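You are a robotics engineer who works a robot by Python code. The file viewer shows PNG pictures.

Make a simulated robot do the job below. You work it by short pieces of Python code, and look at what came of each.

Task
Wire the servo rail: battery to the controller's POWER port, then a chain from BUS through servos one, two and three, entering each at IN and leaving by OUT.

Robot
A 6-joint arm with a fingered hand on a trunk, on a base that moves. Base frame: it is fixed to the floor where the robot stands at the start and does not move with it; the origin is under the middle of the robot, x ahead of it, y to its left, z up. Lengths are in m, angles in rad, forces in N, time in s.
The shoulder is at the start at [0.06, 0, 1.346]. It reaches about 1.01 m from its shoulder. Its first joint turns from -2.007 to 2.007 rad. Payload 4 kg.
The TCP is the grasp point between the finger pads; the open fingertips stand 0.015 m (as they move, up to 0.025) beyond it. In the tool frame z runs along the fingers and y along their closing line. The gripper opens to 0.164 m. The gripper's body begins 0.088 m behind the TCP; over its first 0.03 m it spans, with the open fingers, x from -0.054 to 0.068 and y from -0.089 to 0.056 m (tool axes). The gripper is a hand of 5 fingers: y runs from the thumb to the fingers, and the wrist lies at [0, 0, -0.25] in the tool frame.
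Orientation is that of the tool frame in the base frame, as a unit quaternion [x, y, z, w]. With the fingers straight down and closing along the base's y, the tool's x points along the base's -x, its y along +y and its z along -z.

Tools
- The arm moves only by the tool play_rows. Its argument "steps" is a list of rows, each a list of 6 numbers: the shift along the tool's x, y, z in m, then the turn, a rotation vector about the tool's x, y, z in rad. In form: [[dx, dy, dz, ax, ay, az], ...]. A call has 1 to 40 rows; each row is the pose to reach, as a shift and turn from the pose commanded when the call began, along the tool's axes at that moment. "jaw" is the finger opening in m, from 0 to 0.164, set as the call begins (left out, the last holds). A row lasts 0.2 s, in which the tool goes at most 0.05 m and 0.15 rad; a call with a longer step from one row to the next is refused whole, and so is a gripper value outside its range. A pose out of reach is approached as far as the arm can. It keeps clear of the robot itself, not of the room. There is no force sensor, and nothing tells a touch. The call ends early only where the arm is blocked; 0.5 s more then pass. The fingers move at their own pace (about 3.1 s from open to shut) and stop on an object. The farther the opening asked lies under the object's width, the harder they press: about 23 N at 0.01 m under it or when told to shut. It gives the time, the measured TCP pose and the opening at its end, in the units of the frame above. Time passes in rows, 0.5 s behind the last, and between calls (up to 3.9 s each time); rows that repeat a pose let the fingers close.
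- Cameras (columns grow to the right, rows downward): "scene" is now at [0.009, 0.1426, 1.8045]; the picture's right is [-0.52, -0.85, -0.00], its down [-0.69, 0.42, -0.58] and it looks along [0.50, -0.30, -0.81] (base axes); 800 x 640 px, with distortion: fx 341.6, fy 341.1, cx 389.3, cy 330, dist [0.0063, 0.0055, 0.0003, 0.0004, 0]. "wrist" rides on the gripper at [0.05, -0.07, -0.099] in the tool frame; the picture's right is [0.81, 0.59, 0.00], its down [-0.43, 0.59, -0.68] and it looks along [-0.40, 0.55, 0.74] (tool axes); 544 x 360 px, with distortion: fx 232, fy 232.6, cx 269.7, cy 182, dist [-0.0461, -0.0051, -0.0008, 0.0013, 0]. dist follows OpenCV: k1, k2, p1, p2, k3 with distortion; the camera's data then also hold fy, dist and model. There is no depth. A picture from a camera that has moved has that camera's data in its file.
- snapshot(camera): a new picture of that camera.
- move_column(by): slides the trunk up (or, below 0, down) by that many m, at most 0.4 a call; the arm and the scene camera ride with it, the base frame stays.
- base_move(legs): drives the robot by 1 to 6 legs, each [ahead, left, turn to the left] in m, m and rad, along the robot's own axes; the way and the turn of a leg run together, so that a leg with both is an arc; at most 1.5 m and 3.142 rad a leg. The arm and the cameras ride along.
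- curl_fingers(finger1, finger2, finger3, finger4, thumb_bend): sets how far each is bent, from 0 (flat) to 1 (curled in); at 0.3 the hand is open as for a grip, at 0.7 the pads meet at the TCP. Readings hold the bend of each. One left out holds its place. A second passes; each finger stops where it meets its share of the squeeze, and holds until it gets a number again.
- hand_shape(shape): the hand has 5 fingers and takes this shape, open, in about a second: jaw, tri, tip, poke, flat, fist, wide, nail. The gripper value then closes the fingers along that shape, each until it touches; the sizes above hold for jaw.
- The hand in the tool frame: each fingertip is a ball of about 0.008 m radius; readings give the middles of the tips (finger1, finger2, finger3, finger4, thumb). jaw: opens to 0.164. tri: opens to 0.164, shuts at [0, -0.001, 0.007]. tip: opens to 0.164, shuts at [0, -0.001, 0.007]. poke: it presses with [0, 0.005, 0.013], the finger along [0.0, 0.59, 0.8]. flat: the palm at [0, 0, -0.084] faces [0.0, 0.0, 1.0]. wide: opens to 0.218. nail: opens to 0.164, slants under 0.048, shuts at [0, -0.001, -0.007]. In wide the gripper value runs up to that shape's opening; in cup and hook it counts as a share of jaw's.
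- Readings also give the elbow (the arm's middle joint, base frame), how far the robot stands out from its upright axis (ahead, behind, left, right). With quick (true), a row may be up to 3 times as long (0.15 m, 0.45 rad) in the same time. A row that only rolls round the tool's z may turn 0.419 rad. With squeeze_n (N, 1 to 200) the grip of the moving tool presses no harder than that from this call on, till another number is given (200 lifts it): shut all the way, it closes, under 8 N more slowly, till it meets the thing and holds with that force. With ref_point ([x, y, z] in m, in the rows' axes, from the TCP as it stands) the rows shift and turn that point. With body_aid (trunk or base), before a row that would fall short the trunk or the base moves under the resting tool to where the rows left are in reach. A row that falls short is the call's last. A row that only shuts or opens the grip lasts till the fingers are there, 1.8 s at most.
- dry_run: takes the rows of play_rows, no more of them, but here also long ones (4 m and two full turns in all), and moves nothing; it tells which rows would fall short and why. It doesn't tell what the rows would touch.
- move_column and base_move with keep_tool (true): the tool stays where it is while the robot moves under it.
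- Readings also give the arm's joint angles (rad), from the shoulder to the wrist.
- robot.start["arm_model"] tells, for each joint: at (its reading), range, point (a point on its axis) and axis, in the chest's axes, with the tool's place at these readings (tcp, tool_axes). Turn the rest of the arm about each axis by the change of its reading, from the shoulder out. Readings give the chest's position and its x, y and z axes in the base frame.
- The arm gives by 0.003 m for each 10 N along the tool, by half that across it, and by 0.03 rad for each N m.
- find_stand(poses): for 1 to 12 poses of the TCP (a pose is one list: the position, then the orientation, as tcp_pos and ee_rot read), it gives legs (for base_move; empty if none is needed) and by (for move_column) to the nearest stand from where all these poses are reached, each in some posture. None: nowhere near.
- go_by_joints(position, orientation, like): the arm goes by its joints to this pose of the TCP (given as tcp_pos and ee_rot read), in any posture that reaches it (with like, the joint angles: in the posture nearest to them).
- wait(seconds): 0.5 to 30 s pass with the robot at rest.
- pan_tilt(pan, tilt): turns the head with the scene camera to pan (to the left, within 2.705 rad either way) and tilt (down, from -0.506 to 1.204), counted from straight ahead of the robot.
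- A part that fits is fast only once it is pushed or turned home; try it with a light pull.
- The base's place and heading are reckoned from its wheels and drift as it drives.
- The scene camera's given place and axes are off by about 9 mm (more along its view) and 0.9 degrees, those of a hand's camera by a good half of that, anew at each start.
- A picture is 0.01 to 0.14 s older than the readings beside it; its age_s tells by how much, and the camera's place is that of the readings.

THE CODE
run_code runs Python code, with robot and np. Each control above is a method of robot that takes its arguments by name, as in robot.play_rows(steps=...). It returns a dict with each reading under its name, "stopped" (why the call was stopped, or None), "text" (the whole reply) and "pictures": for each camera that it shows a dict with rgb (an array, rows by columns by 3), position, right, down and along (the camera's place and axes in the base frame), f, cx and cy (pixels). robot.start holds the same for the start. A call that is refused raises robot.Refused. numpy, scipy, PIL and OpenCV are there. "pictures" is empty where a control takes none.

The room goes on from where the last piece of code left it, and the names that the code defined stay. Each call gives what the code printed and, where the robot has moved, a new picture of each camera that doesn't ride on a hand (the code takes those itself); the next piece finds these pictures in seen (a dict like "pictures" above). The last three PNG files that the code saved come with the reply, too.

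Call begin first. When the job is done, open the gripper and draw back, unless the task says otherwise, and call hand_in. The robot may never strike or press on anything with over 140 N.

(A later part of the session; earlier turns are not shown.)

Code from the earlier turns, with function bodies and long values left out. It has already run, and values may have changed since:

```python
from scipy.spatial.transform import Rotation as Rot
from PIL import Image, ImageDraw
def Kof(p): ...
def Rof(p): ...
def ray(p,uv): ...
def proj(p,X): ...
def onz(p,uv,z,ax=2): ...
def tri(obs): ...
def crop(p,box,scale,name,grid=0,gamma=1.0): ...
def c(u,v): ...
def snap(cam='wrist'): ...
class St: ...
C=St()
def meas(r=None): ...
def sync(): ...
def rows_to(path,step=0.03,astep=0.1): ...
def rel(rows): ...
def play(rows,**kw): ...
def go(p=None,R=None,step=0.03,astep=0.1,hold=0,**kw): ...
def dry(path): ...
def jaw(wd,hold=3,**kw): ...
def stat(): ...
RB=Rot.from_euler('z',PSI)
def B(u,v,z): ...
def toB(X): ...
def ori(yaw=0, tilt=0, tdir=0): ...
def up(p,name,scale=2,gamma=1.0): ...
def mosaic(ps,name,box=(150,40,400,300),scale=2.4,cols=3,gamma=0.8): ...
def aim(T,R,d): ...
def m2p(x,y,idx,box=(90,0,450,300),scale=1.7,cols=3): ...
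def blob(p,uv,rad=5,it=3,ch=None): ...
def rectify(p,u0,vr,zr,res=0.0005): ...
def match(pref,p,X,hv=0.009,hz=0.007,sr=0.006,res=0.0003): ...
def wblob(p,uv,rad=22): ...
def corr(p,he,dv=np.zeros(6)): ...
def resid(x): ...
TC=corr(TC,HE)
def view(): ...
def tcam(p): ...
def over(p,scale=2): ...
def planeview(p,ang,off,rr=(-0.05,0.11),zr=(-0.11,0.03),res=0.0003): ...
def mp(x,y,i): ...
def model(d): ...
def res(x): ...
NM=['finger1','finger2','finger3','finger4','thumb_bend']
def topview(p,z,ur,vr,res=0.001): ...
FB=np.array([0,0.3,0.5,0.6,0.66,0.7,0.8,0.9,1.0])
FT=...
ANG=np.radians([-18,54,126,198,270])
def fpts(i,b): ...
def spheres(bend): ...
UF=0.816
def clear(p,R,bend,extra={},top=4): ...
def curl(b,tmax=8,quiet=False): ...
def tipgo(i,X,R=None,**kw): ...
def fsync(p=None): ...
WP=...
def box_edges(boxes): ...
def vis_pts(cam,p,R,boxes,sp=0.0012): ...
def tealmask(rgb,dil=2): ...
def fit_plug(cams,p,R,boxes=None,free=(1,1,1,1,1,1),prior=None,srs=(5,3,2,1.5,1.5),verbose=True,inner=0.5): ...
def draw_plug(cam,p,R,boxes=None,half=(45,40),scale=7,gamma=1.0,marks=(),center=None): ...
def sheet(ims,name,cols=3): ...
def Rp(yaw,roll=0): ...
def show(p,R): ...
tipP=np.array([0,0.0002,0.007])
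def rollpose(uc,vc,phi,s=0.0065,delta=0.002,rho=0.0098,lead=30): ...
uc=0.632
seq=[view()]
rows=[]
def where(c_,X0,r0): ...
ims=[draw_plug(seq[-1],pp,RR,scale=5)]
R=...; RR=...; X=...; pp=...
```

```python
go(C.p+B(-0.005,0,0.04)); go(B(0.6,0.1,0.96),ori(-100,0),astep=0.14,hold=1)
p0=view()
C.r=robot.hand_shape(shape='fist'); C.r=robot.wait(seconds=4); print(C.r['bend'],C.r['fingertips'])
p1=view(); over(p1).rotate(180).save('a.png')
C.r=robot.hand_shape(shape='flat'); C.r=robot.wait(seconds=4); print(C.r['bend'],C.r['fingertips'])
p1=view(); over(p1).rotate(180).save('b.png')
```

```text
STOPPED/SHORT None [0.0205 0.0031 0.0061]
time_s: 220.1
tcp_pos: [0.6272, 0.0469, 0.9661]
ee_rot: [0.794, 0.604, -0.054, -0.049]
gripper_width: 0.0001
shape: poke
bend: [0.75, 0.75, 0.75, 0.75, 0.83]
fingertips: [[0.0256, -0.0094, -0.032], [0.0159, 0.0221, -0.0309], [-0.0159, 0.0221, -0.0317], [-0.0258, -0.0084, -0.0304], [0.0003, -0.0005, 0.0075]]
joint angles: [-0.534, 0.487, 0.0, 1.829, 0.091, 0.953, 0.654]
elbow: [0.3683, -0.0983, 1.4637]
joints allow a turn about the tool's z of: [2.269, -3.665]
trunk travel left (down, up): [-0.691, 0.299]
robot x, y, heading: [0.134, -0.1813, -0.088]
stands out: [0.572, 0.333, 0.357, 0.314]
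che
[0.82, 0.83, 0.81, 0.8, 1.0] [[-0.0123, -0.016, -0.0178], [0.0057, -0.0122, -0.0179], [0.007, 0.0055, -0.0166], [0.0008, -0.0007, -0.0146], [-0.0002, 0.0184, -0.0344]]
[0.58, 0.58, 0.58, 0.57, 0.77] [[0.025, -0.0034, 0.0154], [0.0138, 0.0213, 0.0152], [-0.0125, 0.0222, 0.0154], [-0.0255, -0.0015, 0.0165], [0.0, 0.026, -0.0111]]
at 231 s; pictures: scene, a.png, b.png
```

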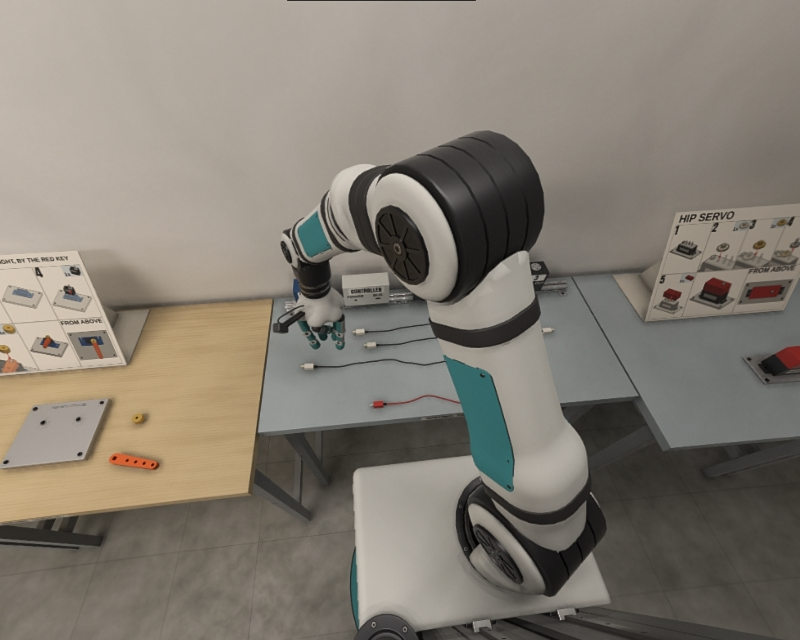

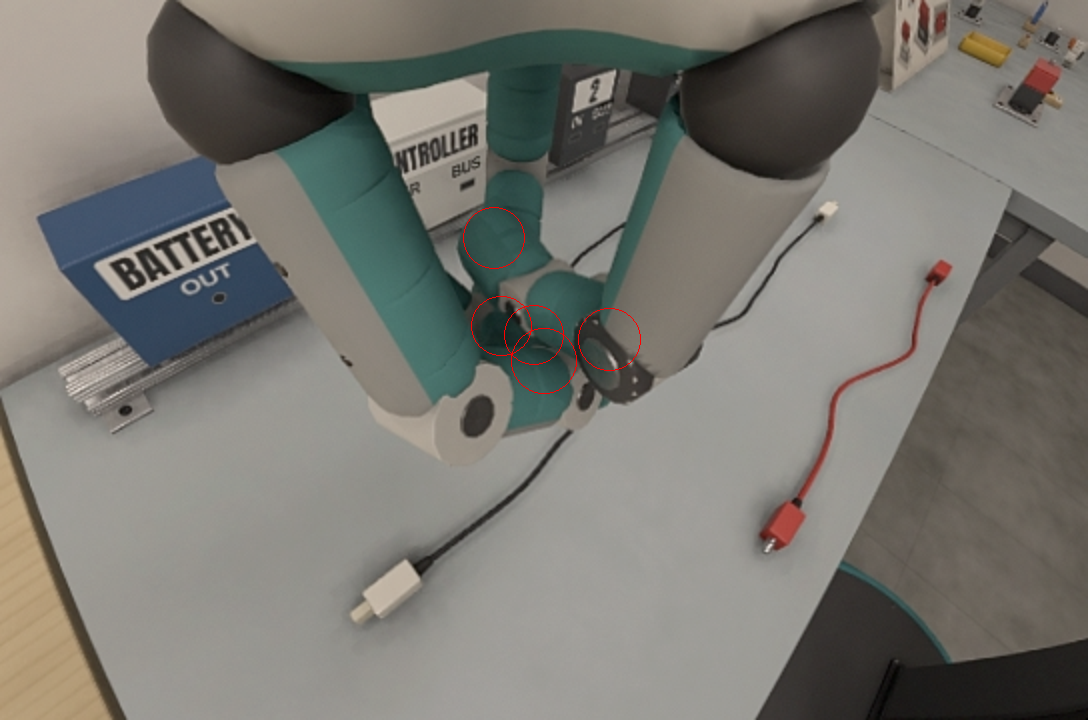

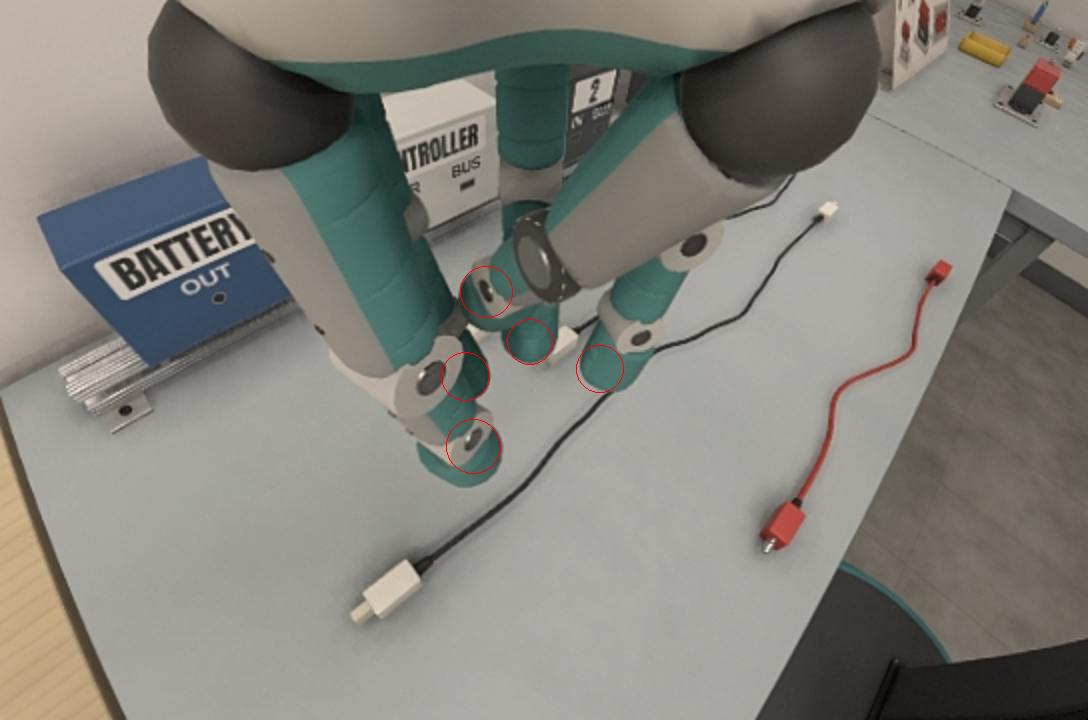

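```python
sync()
SPEC={'H':[[.072,-.045],[.047,-.024],[.027,-.031]],'S':[[.036,-.039],[.030,-.007],[.0255,.0155]],'P':[[.022,-.043],[.010,-.016],[0,.007]]}
def fpts(i,b):
    q=np.array(SPEC[b]) if isinstance(b,str) else np.array([np.interp(b,FB,FT[:,k]) for k in range(6)]).reshape(3,2)
    q=np.vstack([[.046,-.095],q])
    return np.c_[q[:,0]*np.cos(ANG[i]),q[:,0]*np.sin(ANG[i]),q[:,1]]
from functools import lru_cache
@lru_cache(None)
def fsph(i,b):
    q=fpts(i,b); P=[];Rr=[]
    for k,(r0,r1) in enumerate([(.011,.010),(.010,.009),(.009,.008)]):
        for t in np.linspace(0,1,6)[1:]: P.append(q[k]*(1-t)+q[k+1]*t); Rr.append(r0*(1-t)+r1*t)
    return np.array(P),np.array(Rr)
_P,_R,_N=spheres([]); BODY=(_P,_R)
def dbox(X,Rr,lo,hi):
    q=np.maximum(np.array(lo)-X,X-np.array(hi)); return np.linalg.norm(np.maximum(q,0),axis=1)+np.minimum(q.max(1),0)-Rr
# environment in the plugged plug's frame (x into the port, z up)
ENVI=[([-1,-1,-1],[1,1,-.05]),([0,-1,-.03],[.056,1,.05]),([.074,-1,-1],[1,1,1])]
from scipy.optimize import brentq
def grip(iA,bA,iB,bB,gam,back=0.015,off=0.0025):
    tA=fpts(iA,bA)[3]; tB=fpts(iB,bB)[3]; n=(tB-tA)/np.linalg.norm(tB-tA)
    zz=np.array([0,0,1.])-n*n[2]; zz/=np.linalg.norm(zz); w=np.cross(n,zz)
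    f=np.cos(np.radians(gam))*zz+np.sin(np.radians(gam))*w; y=np.cross(n,f); sg=-np.sign(y[2])
    M=np.c_[f,y,n]; o=(tA+tB)/2+f*back-y*sg*off
    return o,M,sg
def evalpart(P,Rr,o,M,sg,skip=0):
    X=(P-o)@M
    pick=(X[:,1]*sg+.0061-Rr); ins=np.min([dbox(X,Rr,*b) for b in ENVI],0)
    plug=np.minimum(dbox(X,Rr,[-.024,-.006,-.0065],[.009,.006,.0065]),dbox(X,Rr,[-.06,-.002,-.002],[-.024,.002,.002]))
    if skip: pick=pick[:-skip]; plug=plug[:-skip-1]
    return pick.min(),ins.min(),plug.min()
out=[]
for base in ('poke','flat'):
  for iA in range(5):
    for iB in ((iA+2)%5,(iA+3)%5):
      opts=[]
      for bB in (0.70,0.73,0.76,0.78,0.80):
          if base=='poke': opts.append((round(brentq(lambda b:np.linalg.norm(fpts(iA,b)[3]-fpts(iB,bB)[3])-.029,.4,.7),3),bB))
      if base=='flat' and iA!=4: opts=[('S',round(brentq(lambda b:np.linalg.norm(fpts(iA,'S')[3]-fpts(iB,b)[3])-.029,.6,.78),3))]
      for bA,bB in opts:
        for gam in list(range(-80,-19,5))+list(range(20,81,5)):
          o,M,sg=grip(iA,bA,iB,bB,gam)
          e=[evalpart(*BODY,o,M,sg),evalpart(*fsph(iA,bA),o,M,sg,2),evalpart(*fsph(iB,bB),o,M,sg,2)]
          e=np.array(e); sc0=min(e[0,0]-.004,e[0,1]-.004,e[1:,0].min()+.003,e[1:,1].min()+.002,e[1:,2].min()+.005)
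          idle=[i for i in range(5) if i not in (iA,iB)]; ch={}
          for i in idle:
              st=[0.0,1.0]+(['H'] if base=='poke' and i!=4 else [])
              ch[i]={s:min(evalpart(*fsph(i,s),o,M,sg)) for s in st}
          import itertools
          best=max(((min(ch[i][s] for i,s in zip(idle,cb)),str(cb),cb) for cb in itertools.product(*[list(ch[i]) for i in idle]) if sum(s==1.0 for s in cb)<=1))
          cam=(TC['position']-o)@M
          out.append((round(min(sc0,best[0])*1e3,1),base,iA,bA,iB,bB,gam,dict(zip(idle,best[2])),round(np.degrees(np.arcsin(-M[2,2]))),(cam*1e3).round().tolist(),(e*1e3).round().tolist()))
out.sort(key=lambda t:-t[0]); seenk=set()
for t in out:
    k=(t[1],t[2],t[4],np.sign(t[6]))
    if k in seenk: continue
    seenk.add(k)
    if t[0]>-6: print(t)
```

```text
(np.float64(1.2), 'poke', 1, 0.615, 3, 0.73, -35, {0: 'H', 2: 1.0, 4: 0.0}, 8, [-49.0, -133.0, 52.0], [[18.0, 20.0, 54.0], [4.0, 3.0, 8.0], [-1.0, 7.0, 9.0]])
(np.float64(1.2), 'poke', 2, 0.615, 4, 0.73, -35, {0: 0.0, 1: 'H', 3: 1.0}, 8, [-90.0, -59.0, 115.0], [[18.0, 20.0, 54.0], [4.0, 3.0, 8.0], [-1.0, 7.0, 9.0]])
(np.float64(1.2), 'poke', 2, 0.615, 0, 0.73, 35, {1: 1.0, 3: 'H', 4: 0.0}, 8, [-86.0, 65.0, 115.0], [[19.0, 20.0, 54.0], [4.0, 3.0, 8.0], [-1.0, 7.0, 9.0]])
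(np.float64(0.2), 'poke', 2, 0.615, 4, 0.73, 60, {0: 'H', 1: 'H', 3: 1.0}, 8, [-65.0, 82.0, 115.0], [[59.0, 15.0, 67.0], [7.0, 3.0, 9.0], [6.0, 4.0, 10.0]])
(np.float64(-0.4), 'poke', 1, 0.6, 4, 0.76, 60, {0: 'H', 2: 1.0, 3: 0.0}, 16, [-135.0, 38.0, 70.0], [[26.0, 11.0, 66.0], [7.0, 7.0, 8.0], [0.0, 7.0, 10.0]])
(np.float64(-1.1), 'poke', 0, 0.6, 2, 0.76, -60, {1: 'H', 3: 0.0, 4: 1.0}, 16, [-24.0, -132.0, -22.0], [[51.0, 3.0, 65.0], [7.0, 7.0, 8.0], [0.0, 7.0, 10.0]])
(np.float64(-2.0), 'poke', 3, 0.592, 1, 0.78, 60, {0: 0.0, 2: 'H', 4: 1.0}, 21, [14.0, 111.0, 86.0], [[43.0, 11.0, 65.0], [8.0, 7.0, 7.0], [-3.0, 7.0, 10.0]])
(np.float64(-2.0), 'poke', 4, 0.592, 1, 0.78, -60, {0: 'H', 2: 0.0, 3: 1.0}, 21, [-114.0, -85.0, -20.0], [[43.0, 6.0, 65.0], [8.0, 7.0, 7.0], [-3.0, 7.0, 10.0]])
(np.float64(-2.0), 'poke', 4, 0.592, 2, 0.78, 60, {0: 1.0, 1: 0.0, 3: 'H'}, 21, [-26.0, 131.0, -10.0], [[43.0, 4.0, 65.0], [8.0, 7.0, 7.0], [-3.0, 7.0, 10.0]])
(np.float64(-3.9), 'poke', 3, 0.633, 0, 0.7, -40, {1: 0.0, 2: 'H', 4: 1.0}, 0, [-150.0, -14.0, 45.0], [[0.0, 1.0, 58.0], [3.0, -4.0, 9.0], [3.0, 7.0, 7.0]])
(np.float64(-4.0), 'poke', 4, 0.6, 2, 0.76, -60, {0: 'H', 1: 'H', 3: 1.0}, 16, [-119.0, -79.0, -26.0], [[52.0, 0.0, 65.0], [7.0, 7.0, 8.0], [5.0, -2.0, 10.0]])
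(np.float64(-5.3), 'poke', 1, 0.6, 4, 0.76, -65, {0: 1.0, 2: 'H', 3: 'H'}, 16, [25.0, -122.0, 70.0], [[58.0, -1.0, 69.0], [7.0, 7.0, 8.0], [5.0, -5.0, 10.0]])
(np.float64(-5.5), 'poke', 0, 0.6, 3, 0.76, -60, {1: 'H', 2: 'H', 4: 1.0}, 16, [-27.0, -132.0, -26.0], [[52.0, -2.0, 65.0], [7.0, 7.0, 8.0], [5.0, -2.0, 10.0]])
(np.float64(-5.5), 'poke', 0, 0.6, 3, 0.76, 35, {1: 'H', 2: 0.0, 4: 1.0}, 16, [-143.0, 26.0, -26.0], [[11.0, -2.0, 52.0], [5.0, 7.0, 7.0], [-6.0, 7.0, 10.0]])
(np.float64(-5.8), 'poke', 3, 0.633, 0, 0.7, 50, {1: 'H', 2: 'H', 4: 1.0}, 0, [-27.0, 137.0, 45.0], [[45.0, 1.0, 63.0], [6.0, -4.0, 10.0], [7.0, 7.0, 9.0]])
at 231 s; pictures: none, as the robot has not moved
```

```python
def spheres(bend):
    P=[BODY[0]];Rr=[BODY[1]];N=list(_N)
    for i,b in enumerate(bend):
        p_,r_=fsph(i,b); P.append(p_);Rr.append(r_); N+=['%s.%d'%(NM[i],k//5) for k in range(15)]
    return np.vstack(P),np.concatenate(Rr),N
def toolfor(pp,RR,G):
    # G=(o,M): plug pose in the tool frame
    Rt=RR*Rot.from_matrix(G[1]).inv(); return np.array(pp)-Rt.apply(G[0]),Rt
def bAfor(iA,iB,bB,d=.029): return round(brentq(lambda b:np.linalg.norm(fpts(iA,b)[3]-fpts(iB,bB)[3])-d,.4,.7),3)
PORT={'bat':.1495,'pow':.035,'bus':-.029,'2in':-.151,'2out':-.185,'1in':-.311,'1out':-.345,'3in':-.479}
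ZP=0.871
for bB in (0.73,0.75,0.77):
  for gam in (-35,-40,-45,-50):
    bA=bAfor(2,4,bB); G=grip(2,bA,4,bB,gam); st=[0.0,'H',bA,1.0,bB]
    print(bB,bA,gam,'eps',round(np.degrees(np.arcsin(-G[1][2,2]))))
    print('   pick',clear(*toolfor(B(0.633,0.18,0.8266),Rp(89,-90),G),st,top=4))
    for k in ('bus','1in'):
        print('   ',k,clear(*toolfor(B(UF,PORT[k],ZP),Rp(0,0),G),st,top=4))
```

```text
0.73 0.615 -35 eps 8
   pick [(-0.7, 'thumb_bend.1', 'bench'), (0.6, 'finger3.2', 'bench'), (1.2, 'finger4.0', 'bench'), (18.3, 'palm', 'bench')]
    bus [(3.2, 'finger3.0', 'bench'), (7.0, 'finger3.2', 'ctl'), (7.0, 'thumb_bend.2', 'ctl'), (13.8, 'finger2.0', 's2')]
    1in [(3.2, 'finger3.0', 'bench'), (5.0, 'finger2.1', 's1'), (7.0, 'finger3.2', 's1'), (7.0, 'thumb_bend.2', 's1')]
0.73 0.615 -40 eps 8
   pick [(0.6, 'finger3.2', 'bench'), (0.6, 'thumb_bend.2', 'bench'), (5.8, 'finger4.0', 'bench'), (27.3, 'palm', 'bench')]
    bus [(3.2, 'finger3.0', 'bench'), (7.0, 'finger3.2', 'ctl'), (7.0, 'thumb_bend.2', 'ctl'), (8.9, 'finger2.0', 's2')]
    1in [(0.5, 'finger2.1', 's1'), (3.2, 'finger3.0', 'bench'), (7.0, 'finger3.2', 's1'), (7.0, 'thumb_bend.2', 's1')]
0.73 0.615 -45 eps 8
   pick [(0.6, 'finger3.2', 'bench'), (0.6, 'thumb_bend.2', 'bench'), (10.4, 'finger4.0', 'bench'), (36.1, 'palm', 'bench')]
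    bus [(3.2, 'finger3.0', 'bench'), (6.8, 'finger2.0', 's2'), (7.0, 'finger3.2', 'ctl'), (7.0, 'thumb_bend.2', 'ctl')]
    1in [(-3.9, 'finger2.1', 's1'), (3.2, 'finger3.0', 'bench'), (7.0, 'finger3.2', 's1'), (7.0, 'thumb_bend.2', 's1')]
0.73 0.615 -50 eps 8
   pick [(0.6, 'finger3.2', 'bench'), (0.6, 'thumb_bend.2', 'bench'), (14.9, 'finger4.0', 'bench'), (44.6, 'palm', 'bench')]
    bus [(3.2, 'finger3.0', 'bench'), (4.5, 'finger2.0', 's2'), (7.0, 'finger3.2', 'ctl'), (7.0, 'thumb_bend.2', 'ctl')]
    1in [(-6.7, 'finger2.1', 's1'), (3.2, 'finger3.0', 'bench'), (7.0, 'finger3.2', 's1'), (7.0, 'thumb_bend.2', 's1')]
0.75 0.605 -35 eps 13
   pick [(-3.9, 'thumb_bend.1', 'bench'), (-1.2, 'finger4.0', 'bench'), (0.6, 'finger3.2', 'bench'), (14.4, 'palm', 'bench')]
    bus [(7.0, 'finger3.2', 'ctl'), (7.0, 'thumb_bend.2', 'ctl'), (8.3, 'finger3.0', 'bench'), (13.5, 'finger2.0', 's2')]
    1in [(2.8, 'finger2.1', 's1'), (7.0, 'finger3.2', 's1'), (7.0, 'thumb_bend.2', 's1'), (8.3, 'finger3.0', 'bench')]
0.75 0.605 -40 eps 13
   pick [(-2.7, 'thumb_bend.1', 'bench'), (0.6, 'finger3.2', 'bench'), (3.3, 'finger4.0', 'bench'), (23.2, 'palm', 'bench')]
    bus [(7.0, 'finger3.2', 'ctl'), (7.0, 'thumb_bend.2', 'ctl'), (8.3, 'finger3.0', 'bench'), (9.5, 'finger2.0', 's2')]
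    1in [(-1.7, 'finger2.1', 's1'), (7.0, 'finger3.2', 's1'), (7.0, 'thumb_bend.2', 's1'), (8.3, 'finger3.0', 'bench')]
0.75 0.605 -45 eps 13
   pick [(-1.4, 'thumb_bend.1', 'bench'), (0.6, 'finger3.2', 'bench'), (7.8, 'finger4.0', 'bench'), (31.7, 'palm', 'bench')]
    bus [(7.0, 'finger3.2', 'ctl'), (7.0, 'thumb_bend.2', 'ctl'), (8.3, 'finger3.0', 'bench'), (8.4, 'finger2.0', 's2')]
    1in [(-6.2, 'finger2.1', 's1'), (7.0, 'finger3.2', 's1'), (7.0, 'thumb_bend.2', 's1'), (8.3, 'finger3.0', 'bench')]
0.75 0.605 -50 eps 13
   pick [(-0.2, 'thumb_bend.1', 'bench'), (0.6, 'finger3.2', 'bench'), (12.2, 'finger4.0', 'bench'), (36.1, 'finger1.2', 'bench')]
    bus [(6.1, 'finger2.0', 's2'), (6.1, 'finger2.2', 'ctl'), (7.0, 'finger3.2', 'ctl'), (7.0, 'thumb_bend.2', 'ctl')]
    1in [(-9.1, 'finger2.1', 's1'), (7.0, 'finger3.2', 's1'), (7.0, 'thumb_bend.2', 's1'), (8.3, 'finger3.0', 'bench')]
0.77 0.596 -35 eps 18
   pick [(-9.1, 'thumb_bend.0', 'bench'), (-3.9, 'finger4.0', 'bench'), (0.6, 'finger3.2', 'bench'), (8.8, 'palm', 'bench')]
    bus [(7.0, 'finger3.2', 'ctl'), (7.0, 'thumb_bend.2', 'ctl'), (9.8, 'finger2.2', 'ctl'), (14.0, 'finger3.0', 'bench')]
    1in [(0.3, 'finger2.1', 's1'), (7.0, 'finger3.2', 's1'), (7.0, 'thumb_bend.2', 's1'), (14.0, 'finger3.0', 'bench')]
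0.77 0.596 -40 eps 18
   pick [(-6.1, 'thumb_bend.1', 'bench'), (0.4, 'finger4.0', 'bench'), (0.6, 'finger3.2', 'bench'), (16.9, 'palm', 'bench')]
    bus [(7.0, 'finger3.2', 'ctl'), (7.0, 'thumb_bend.2', 'ctl'), (7.1, 'finger2.2', 'ctl'), (11.5, 'finger2.0', 's2')]
    1in [(-3.9, 'finger2.1', 's1'), (7.0, 'finger3.2', 's1'), (7.0, 'thumb_bend.2', 's1'), (14.0, 'finger3.0', 'bench')]
0.77 0.596 -45 eps 18
   pick [(-5.0, 'thumb_bend.1', 'bench'), (0.6, 'finger3.2', 'bench'), (4.8, 'finger4.0', 'bench'), (24.8, 'palm', 'bench')]
    bus [(4.6, 'finger2.2', 'ctl'), (7.0, 'finger3.2', 'ctl'), (7.0, 'thumb_bend.2', 'ctl'), (10.7, 'finger2.0', 's2')]
    1in [(-8.1, 'finger2.1', 's1'), (7.0, 'finger3.2', 's1'), (7.0, 'thumb_bend.2', 's1'), (14.0, 'finger3.0', 'bench')]
0.77 0.596 -50 eps 18
   pick [(-3.8, 'thumb_bend.1', 'bench'), (0.6, 'finger3.2', 'bench'), (9.2, 'finger4.0', 'bench'), (19.9, 'finger1.2', 'bench')]
    bus [(2.1, 'finger2.2', 'ctl'), (7.0, 'finger3.2', 'ctl'), (7.0, 'thumb_bend.2', 'ctl'), (9.3, 'finger2.0', 's2')]
    1in [(-12.2, 'finger2.1', 's1'), (7.0, 'finger3.2', 's1'), (7.0, 'thumb_bend.2', 's1'), (13.7, 'finger4.2', 's1')]
at 231 s; pictures: none, as the robot has not moved
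```

```python
go(B(0.6,0.1,0.96),ori(-80,0),hold=2); fsync()
def setupA():
    C.r=robot.hand_shape(shape='poke'); C.r=robot.wait(seconds=4)
    curl([0,None,0.5,None,0.5],quiet=True); curl([None,None,None,1.0,None],quiet=True); curl([None,None,0.56,None,0.735])
setupA()
GA=grip(2,0.612,4,0.735,-40)
pt,Rt=toolfor(B(0.633,0.18,0.8266),Rp(89,-90),GA)
print(toB(pt),toB(Rt.apply([0,0,1])))
dry(rows_to([(pt+[0,0,0.1],Rt),(pt,Rt)],0.05,0.14))
p1=view(); im=over(p1); d=ImageDraw.Draw(im)
P,_,_=vis_pts(TC,GA[0],Rot.from_matrix(GA[1]),WP)
for uv in (proj(TC,GA[0]+P@GA[1].T)+.5)*2: d.point(tuple(uv),fill=(255,0,255))
im.rotate(180).save('a.png')
```

```text
t 251.0 bend [0.06, 0.76, 0.56, 1.0, 0.75] tips [[0.1108, -0.0361, -0.0098], [0.0158, 0.0212, -0.0321], [-0.0209, 0.0295, 0.007], [0.02, 0.0067, -0.0477], [0.0001, -0.0006, 0.0017]]
[0.6197 0.1639 0.8318] [ 0.1701  0.7537 -0.6348]
every row is in reach
fingertips at the last pose, as now bent (base frame): [[0.547, 0.166, 0.885], [0.635, 0.096, 0.872], [0.669, 0.102, 0.83], [0.617, 0.085, 0.877], [0.632, 0.107, 0.83]]
at 251 s; pictures: scene, a.png
```

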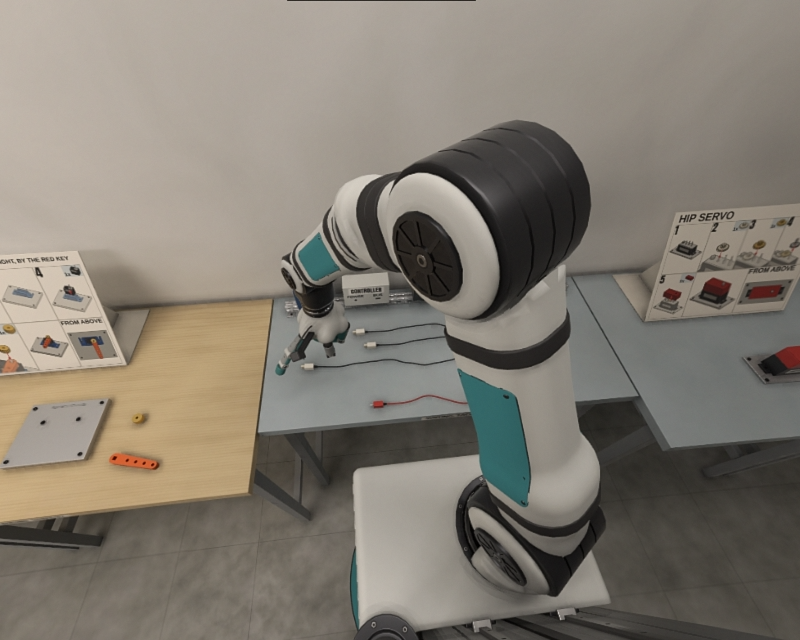

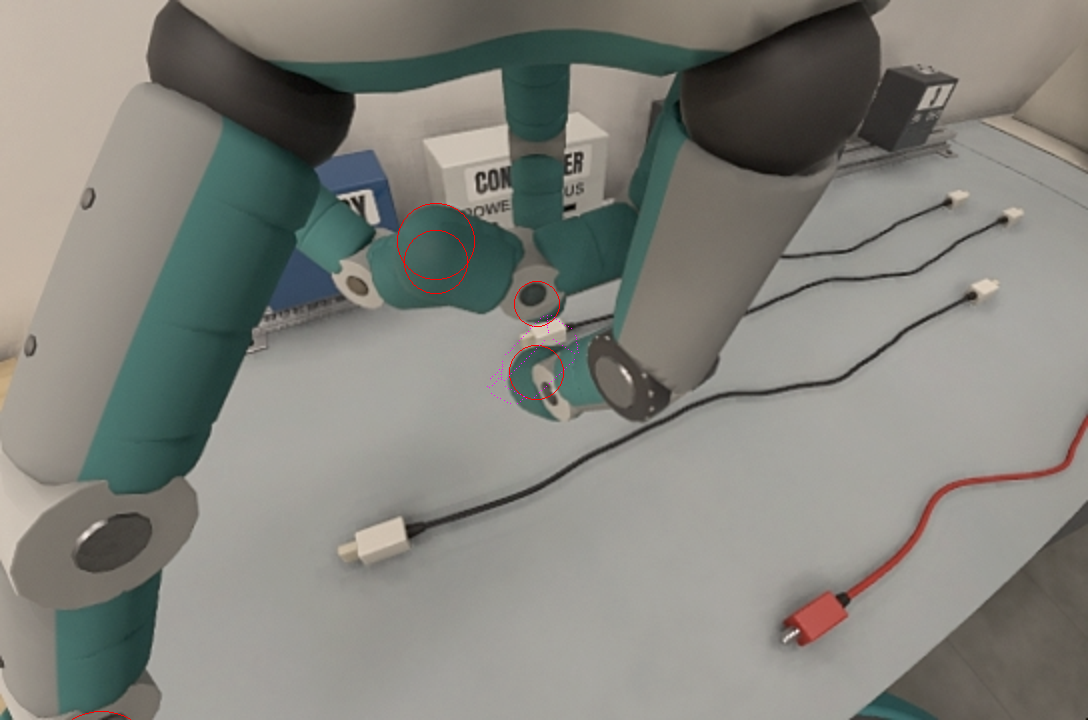

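```python
def toolpose(p): return p['pt'],p['Rt']
pp,RR=fit_plug([p1],B(0.633,0.18,0.8266),Rp(89,-90),free=(1,1,0,0,0,1)); show(pp,RR)
ims=[draw_plug(p1,pp,RR,scale=5)]
pt,Rt=toolfor(pp,RR,GA)
go(pt+[0,0,0.08],Rt,astep=0.1,hold=1); stat()
go(pt+[0,0,0.025],Rt,hold=2); stat(); p2=fsync()
pp,RR=fit_plug([p2],pp,RR,free=(1,1,0,0,0,1)); show(pp,RR); ims.append(draw_plug(p2,pp,RR,scale=5))
sheet(ims,'a.png',2); over(p2).rotate(180).save('b.png')
```

```text
fit n 112 rms px 0.30 sd [0.1221 0.0869 8.4891]
plug at [0.6348 0.1807 0.8266] yaw,pitch,roll [ 86.   0. -90.]
t 253.3 tcp [0.6341 0.1073 0.9112] err mm [ 0.7708  0.3285 -0.5806] rot err [ 0.0011 -0.0005  0.0014] w 0.1017 q [-0.372, 0.571, 0.0, 2.244, 1.943, 0.724, -1.892]
t 254.2 tcp [0.6317 0.1073 0.8563] err mm [-1.6292  0.3285 -0.4806] rot err [ 0.0011 -0.0005  0.0014] w 0.1017 q [-0.374, 0.731, 0.0, 2.197, 2.053, 0.771, -2.04]
fit n 41 rms px 0.46 sd [ 0.2486  0.1509 19.9863]
plug at [0.6367 0.1818 0.8266] yaw,pitch,roll [ 83.4   0.  -90. ]
at 254 s; pictures: scene, a.png, b.png
```

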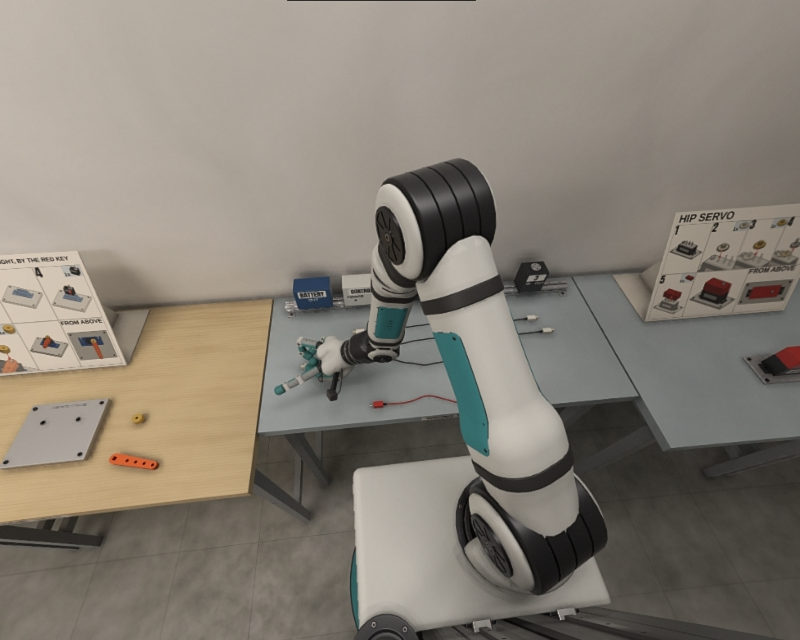

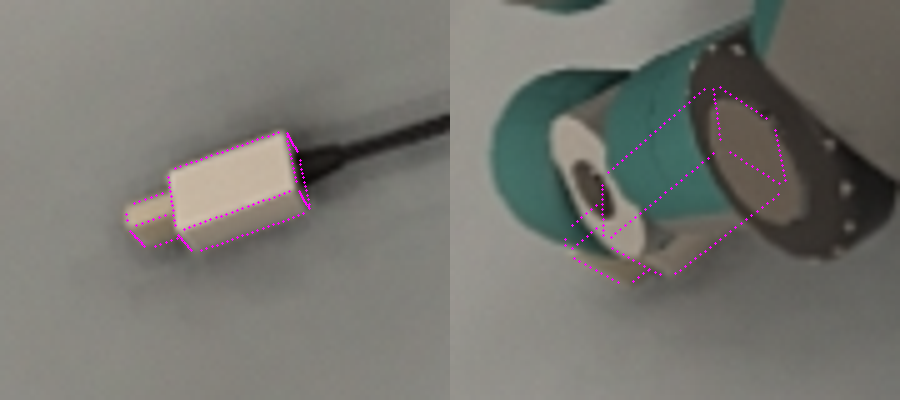

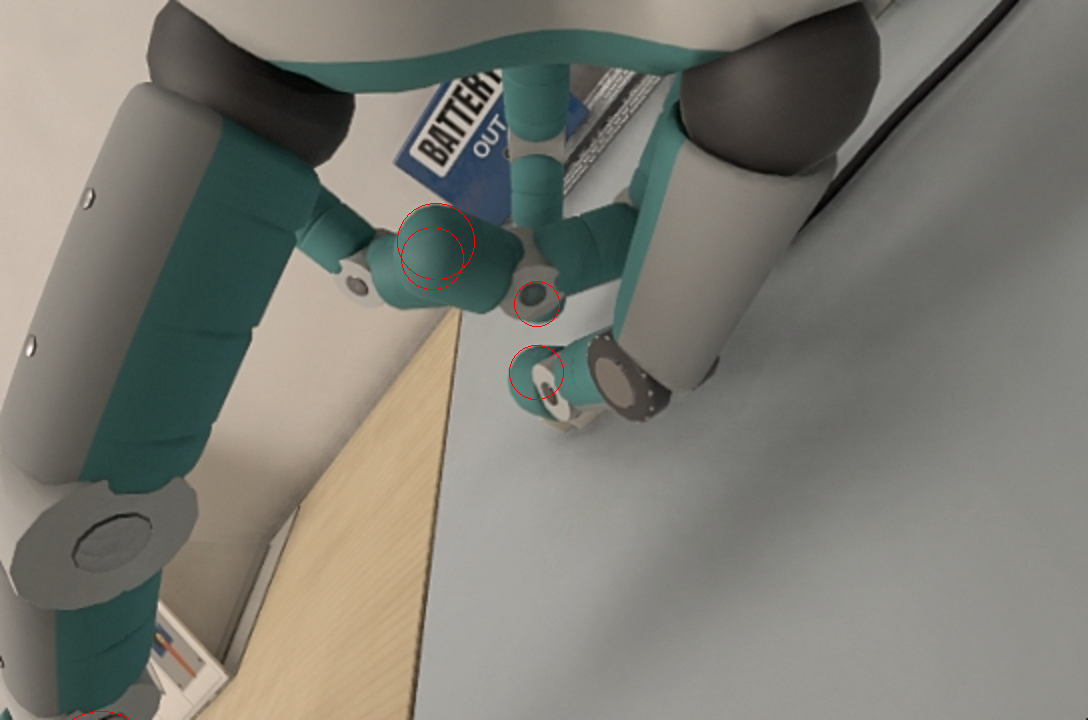

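```python
go(C.p+B(0,-0.035,0),hold=2); p3=view()
pp,RR=fit_plug([p3],B(0.634,0.1805,0.8266),Rp(88,-90),free=(1,1,0,0,0,1)); show(pp,RR); ims=[draw_plug(p3,pp,RR,scale=5)]
fsync(p3)
GA=grip(2,0.606,4,0.745,-40)
pt,Rt=toolfor(pp,RR,GA); side=RR.apply([0,0,1])
go(pt+side*0.003+[0,0,0.025],Rt)
for dz in (0.008,0.004,0.002,0.0005):
    go(pt+side*0.003+[0,0,dz],Rt,hold=1); p=view()
    print(dz,(p['pt']-C.p)*1e3,(p['pm']-C.p)*1e3,'tips z',(p['pt']+p['Rt'].apply(p['tips'][[2,4]]))[:,2],C.r['fingertips'][2],C.r['fingertips'][4]); ims.append(draw_plug(p,pp,RR,scale=5,center=(280,180)))
sheet(ims,'a.png',3)
```

```text
fit n 102 rms px 0.24 sd [0.1336 0.1364 7.5328]
plug at [0.6366 0.1826 0.8266] yaw,pitch,roll [ 85.6   0.  -90. ]
0.008 [ 0.5373 -1.3283  0.7167] [-0.6303 -0.3388 -0.0393] tips z [0.839  0.8375] [-0.0209, 0.0295, 0.007] [0.0001, -0.0006, 0.0017]
0.004 [-0.6168 -1.3085  2.351 ] [ 0.1697 -0.8388  1.5607] tips z [0.8366 0.8351] [-0.0209, 0.0295, 0.007] [0.0001, -0.0006, 0.0017]
0.002 [-1.4568 -1.7915  0.5786] [-0.7303 -0.5388  1.0607] tips z [0.8328 0.8314] [-0.0209, 0.0295, 0.007] [0.0001, -0.0006, 0.0017]
0.0005 [-2.1422 -1.1694  2.3679] [-0.8303 -0.8388  0.8607] tips z [0.8331 0.8317] [-0.0209, 0.0295, 0.007] [0.0001, -0.0006, 0.0017]
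at 258 s; pictures: scene, a.png
```

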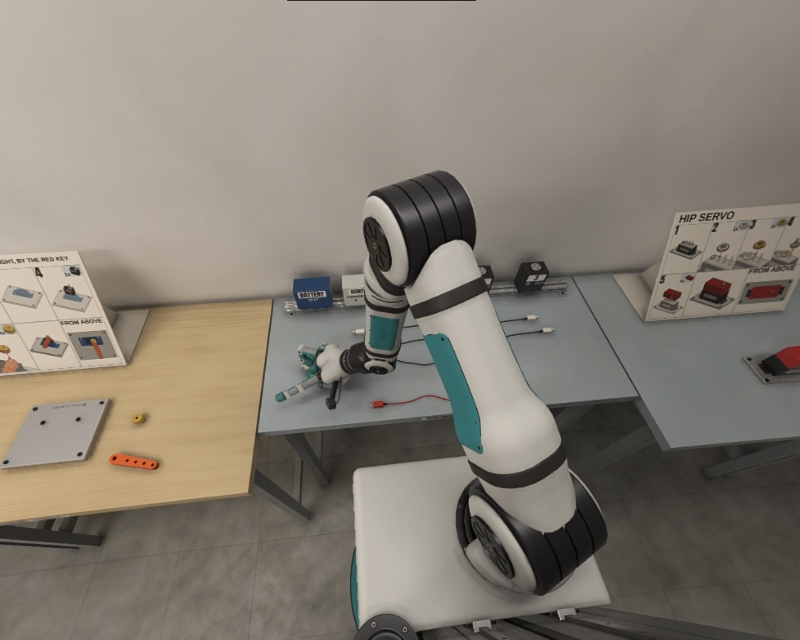

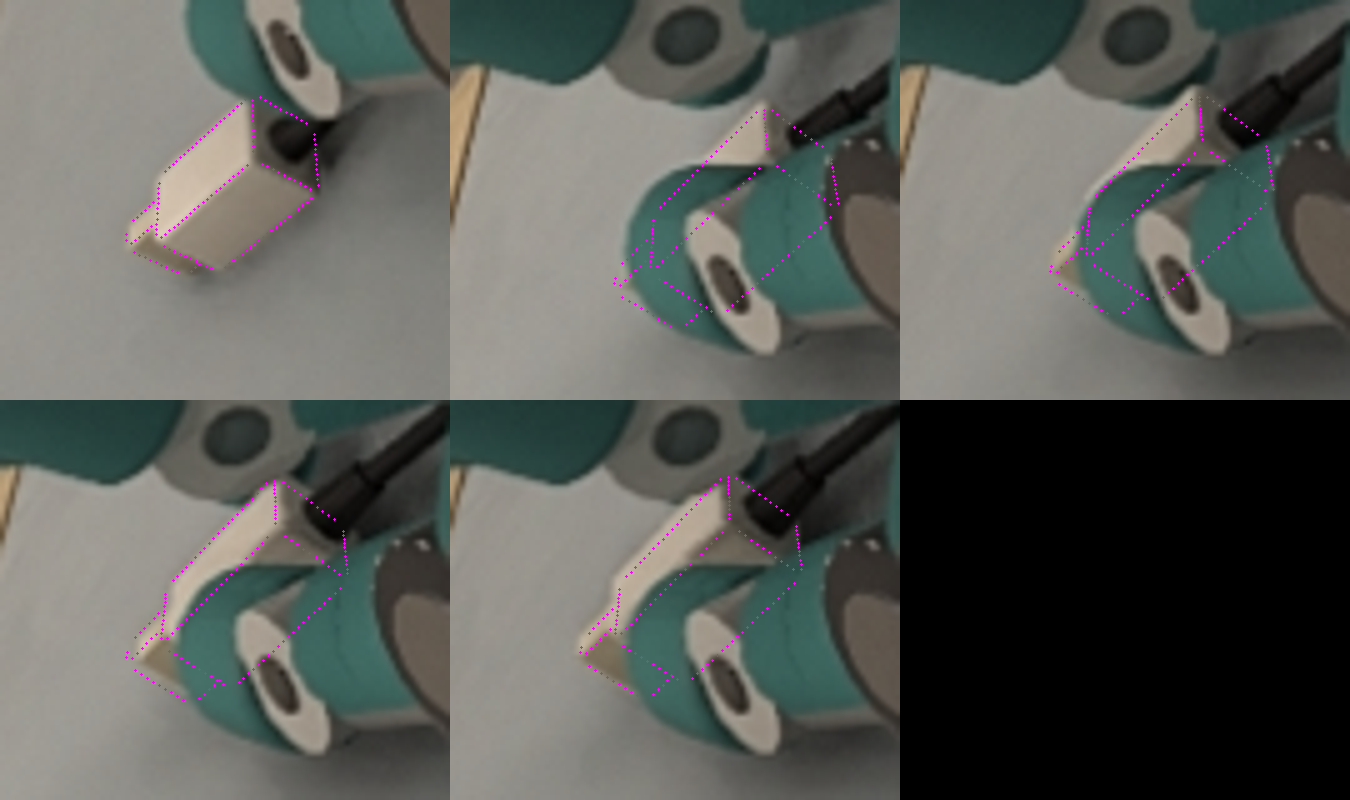

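```python
ims=[]
def rec(tag=''):
    p=view(); ims.append(np.array(crop(p,(235,140,325,220),5,None).rotate(180))); 
    print(tag,'t',C.r['time_s'],'err',((p['pt']*2+p['pm'])/3-C.p).round(4)*1e3,'bend',C.r['bend'],C.r['fingertips'][2],C.r['fingertips'][4]); return p
go(pt+side*0.002+[0,0,-0.001],Rt,hold=1); rec()
C.r=robot.curl_fingers(finger3=0.70,thumb_bend=0.76); rec()
C.r=robot.wait(seconds=1.5); rec()
C.r=robot.wait(seconds=1.5); rec()
go(C.p+[0,0,0.016],step=0.008); rec()
go(C.p+[0,0,0.03],step=0.015); rec()
sheet(ims,'a.png',3)
```

```text
t 259.3 err [-0.7 -0.8  1. ] bend [0.06, 0.76, 0.56, 1.0, 0.76] [-0.0209, 0.0295, 0.007] [0.0005, 0.0004, -0.0021]
 t 260.6 err [-0.3 -2.2  4.1] bend [0.06, 0.76, 0.59, 1.0, 0.77] [-0.0154, 0.0221, 0.0121] [-0.0004, 0.0042, -0.0038]
 t 262.1 err [ 1.1 -2.1  5. ] bend [0.06, 0.76, 0.59, 1.0, 0.77] [-0.0147, 0.0199, 0.0131] [-0.0003, 0.0043, -0.0032]
 t 263.6 err [ 1.7 -2.6  5.1] bend [0.06, 0.76, 0.59, 1.0, 0.76] [-0.0136, 0.0191, 0.0129] [-0.0001, 0.0025, -0.0021]
 t 264.7 err [ 0.3 -0.9  0.3] bend [0.06, 0.76, 0.62, 1.0, 0.75] [-0.0213, 0.0063, 0.0116] [-0.0003, -0.0007, 0.0025]
 t 265.8 err [-0.9 -1.5 -0.2] bend [0.06, 0.76, 0.67, 1.0, 0.76] [-0.024, -0.0045, 0.007] [0.0002, 0.0031, -0.0012]
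at 266 s; pictures: scene, a.png
```

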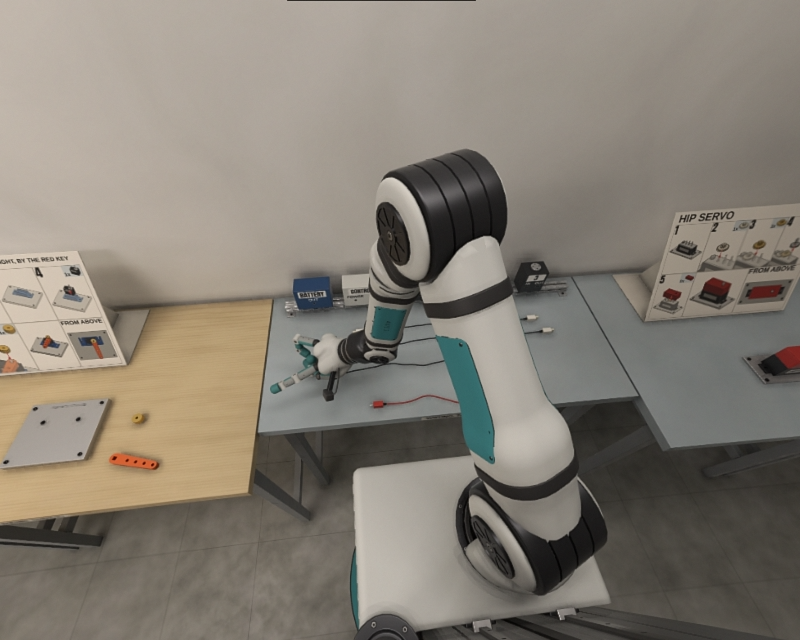

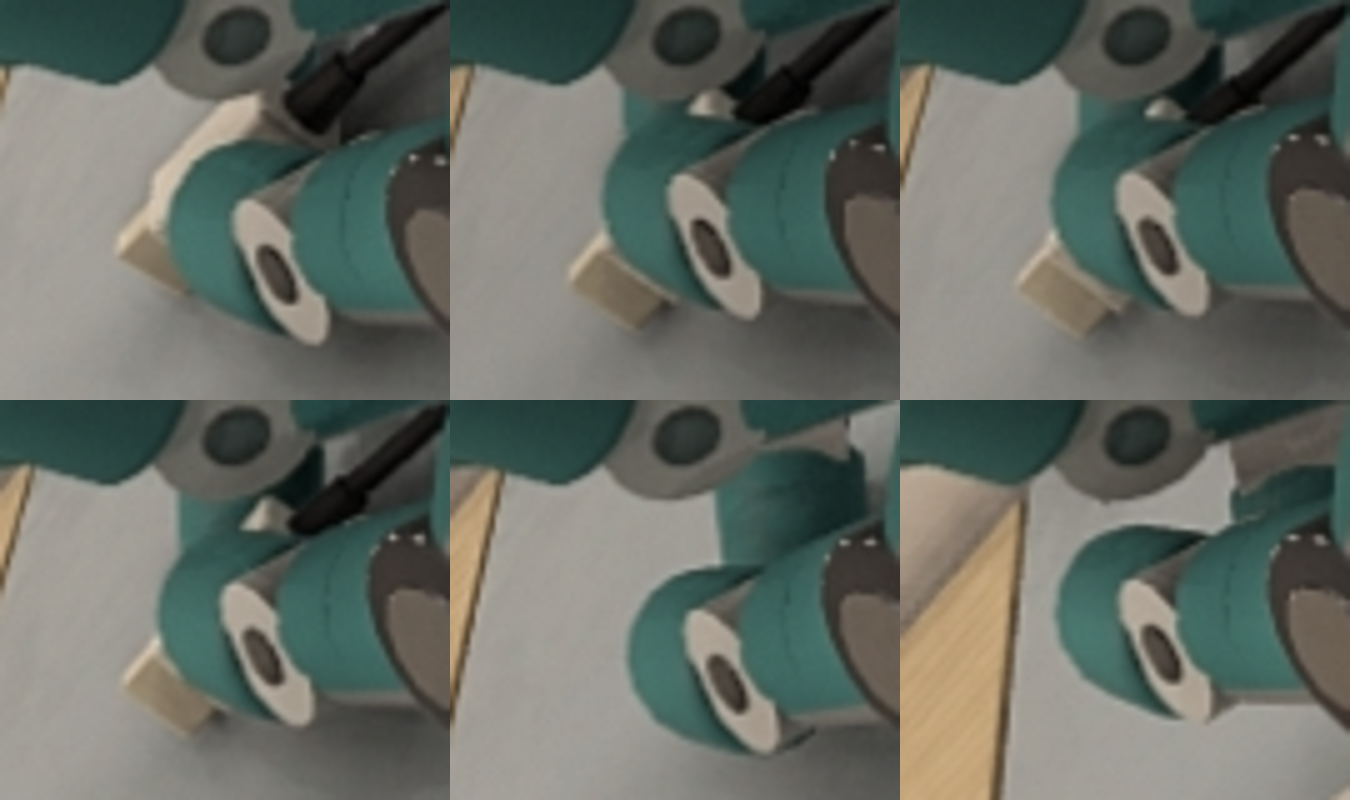

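```python
p=view(); over(p).rotate(180).save('a.png'); crop(seen['scene'],(250,310,430,430),7,'b.png')
```

```text
at 266 s; pictures: a.png, b.png
```

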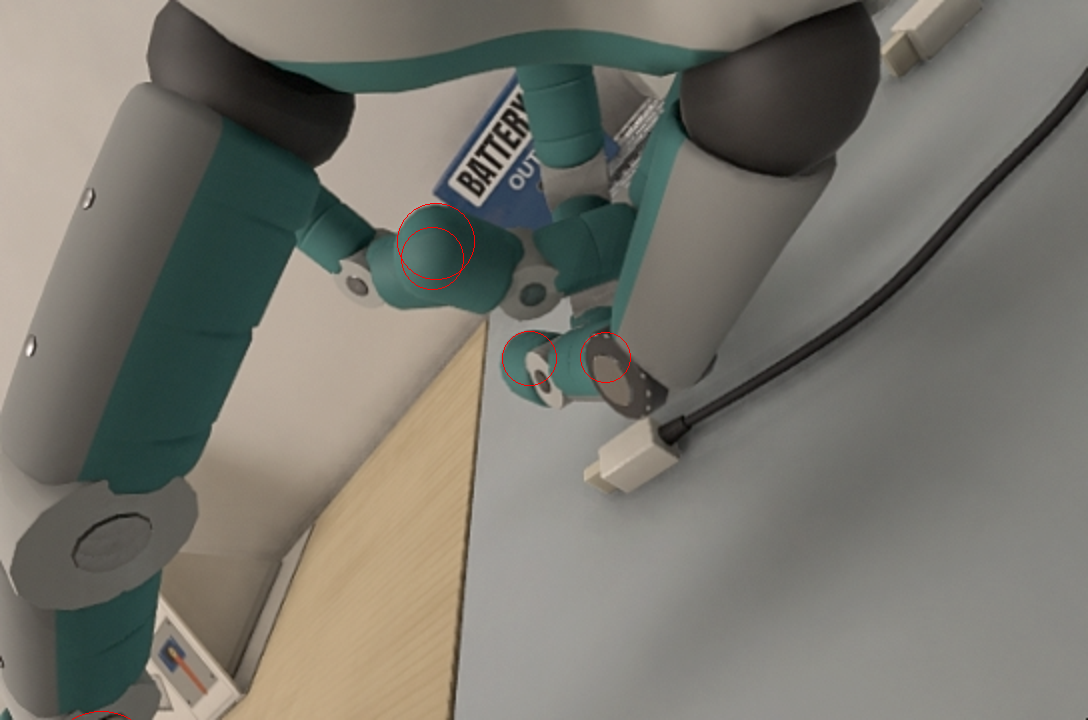

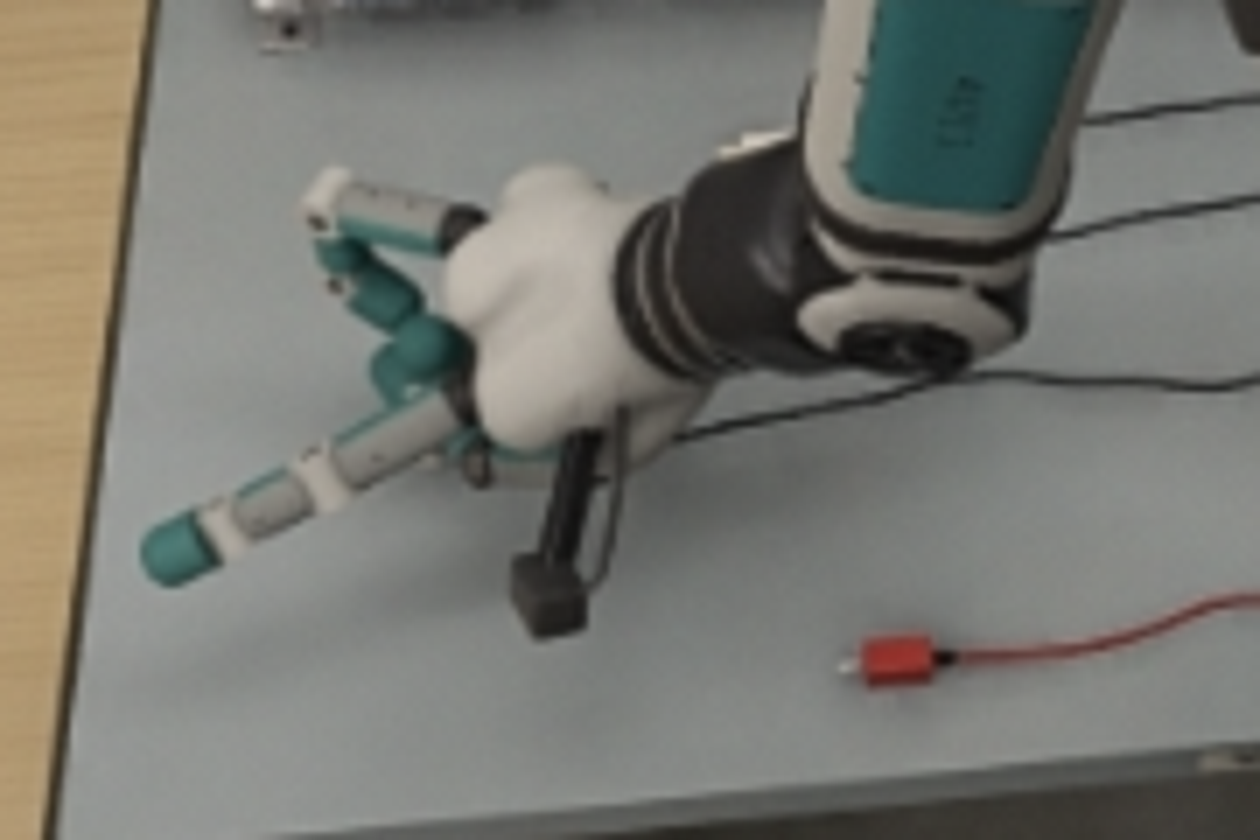

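```python
for _ in range(3):
    C.r=robot.wait(seconds=1.0); print(C.r['bend'],C.r['fingertips'][2],C.r['fingertips'][4])
for b in (0.67,0.6,0.5):
    C.r=robot.curl_fingers(finger3=b); print(b,C.r['bend'],C.r['fingertips'][2],C.r['fingertips'][4])
    C.r=robot.wait(seconds=1.0); print(C.r['bend'],C.r['fingertips'][2],C.r['fingertips'][4])
```

```text
[0.06, 0.76, 0.67, 1.0, 0.76] [-0.024, -0.0045, 0.007] [0.0002, 0.0031, -0.0012]
[0.06, 0.76, 0.67, 1.0, 0.76] [-0.024, -0.0045, 0.007] [0.0002, 0.0031, -0.0012]
[0.06, 0.76, 0.67, 1.0, 0.76] [-0.024, -0.0045, 0.007] [0.0002, 0.0031, -0.0012]
0.67 [0.06, 0.76, 0.66, 1.0, 0.76] [-0.0088, 0.0126, 0.0085] [0.0002, 0.0031, -0.0012]
[0.06, 0.76, 0.67, 1.0, 0.76] [-0.0093, 0.0121, 0.0069] [0.0002, 0.0031, -0.0012]
0.6 [0.06, 0.76, 0.61, 1.0, 0.76] [-0.0155, 0.0221, 0.007] [0.0002, 0.0031, -0.0012]
[0.06, 0.76, 0.6, 1.0, 0.76] [-0.017, 0.0224, 0.0074] [0.0002, 0.0031, -0.0012]
0.5 [0.06, 0.76, 0.51, 1.0, 0.76] [-0.0276, 0.0368, 0.0071] [0.0002, 0.0031, -0.0012]
[0.06, 0.76, 0.5, 1.0, 0.76] [-0.0287, 0.0387, 0.0061] [0.0002, 0.0031, -0.0012]
at 275 s; pictures: scene
```

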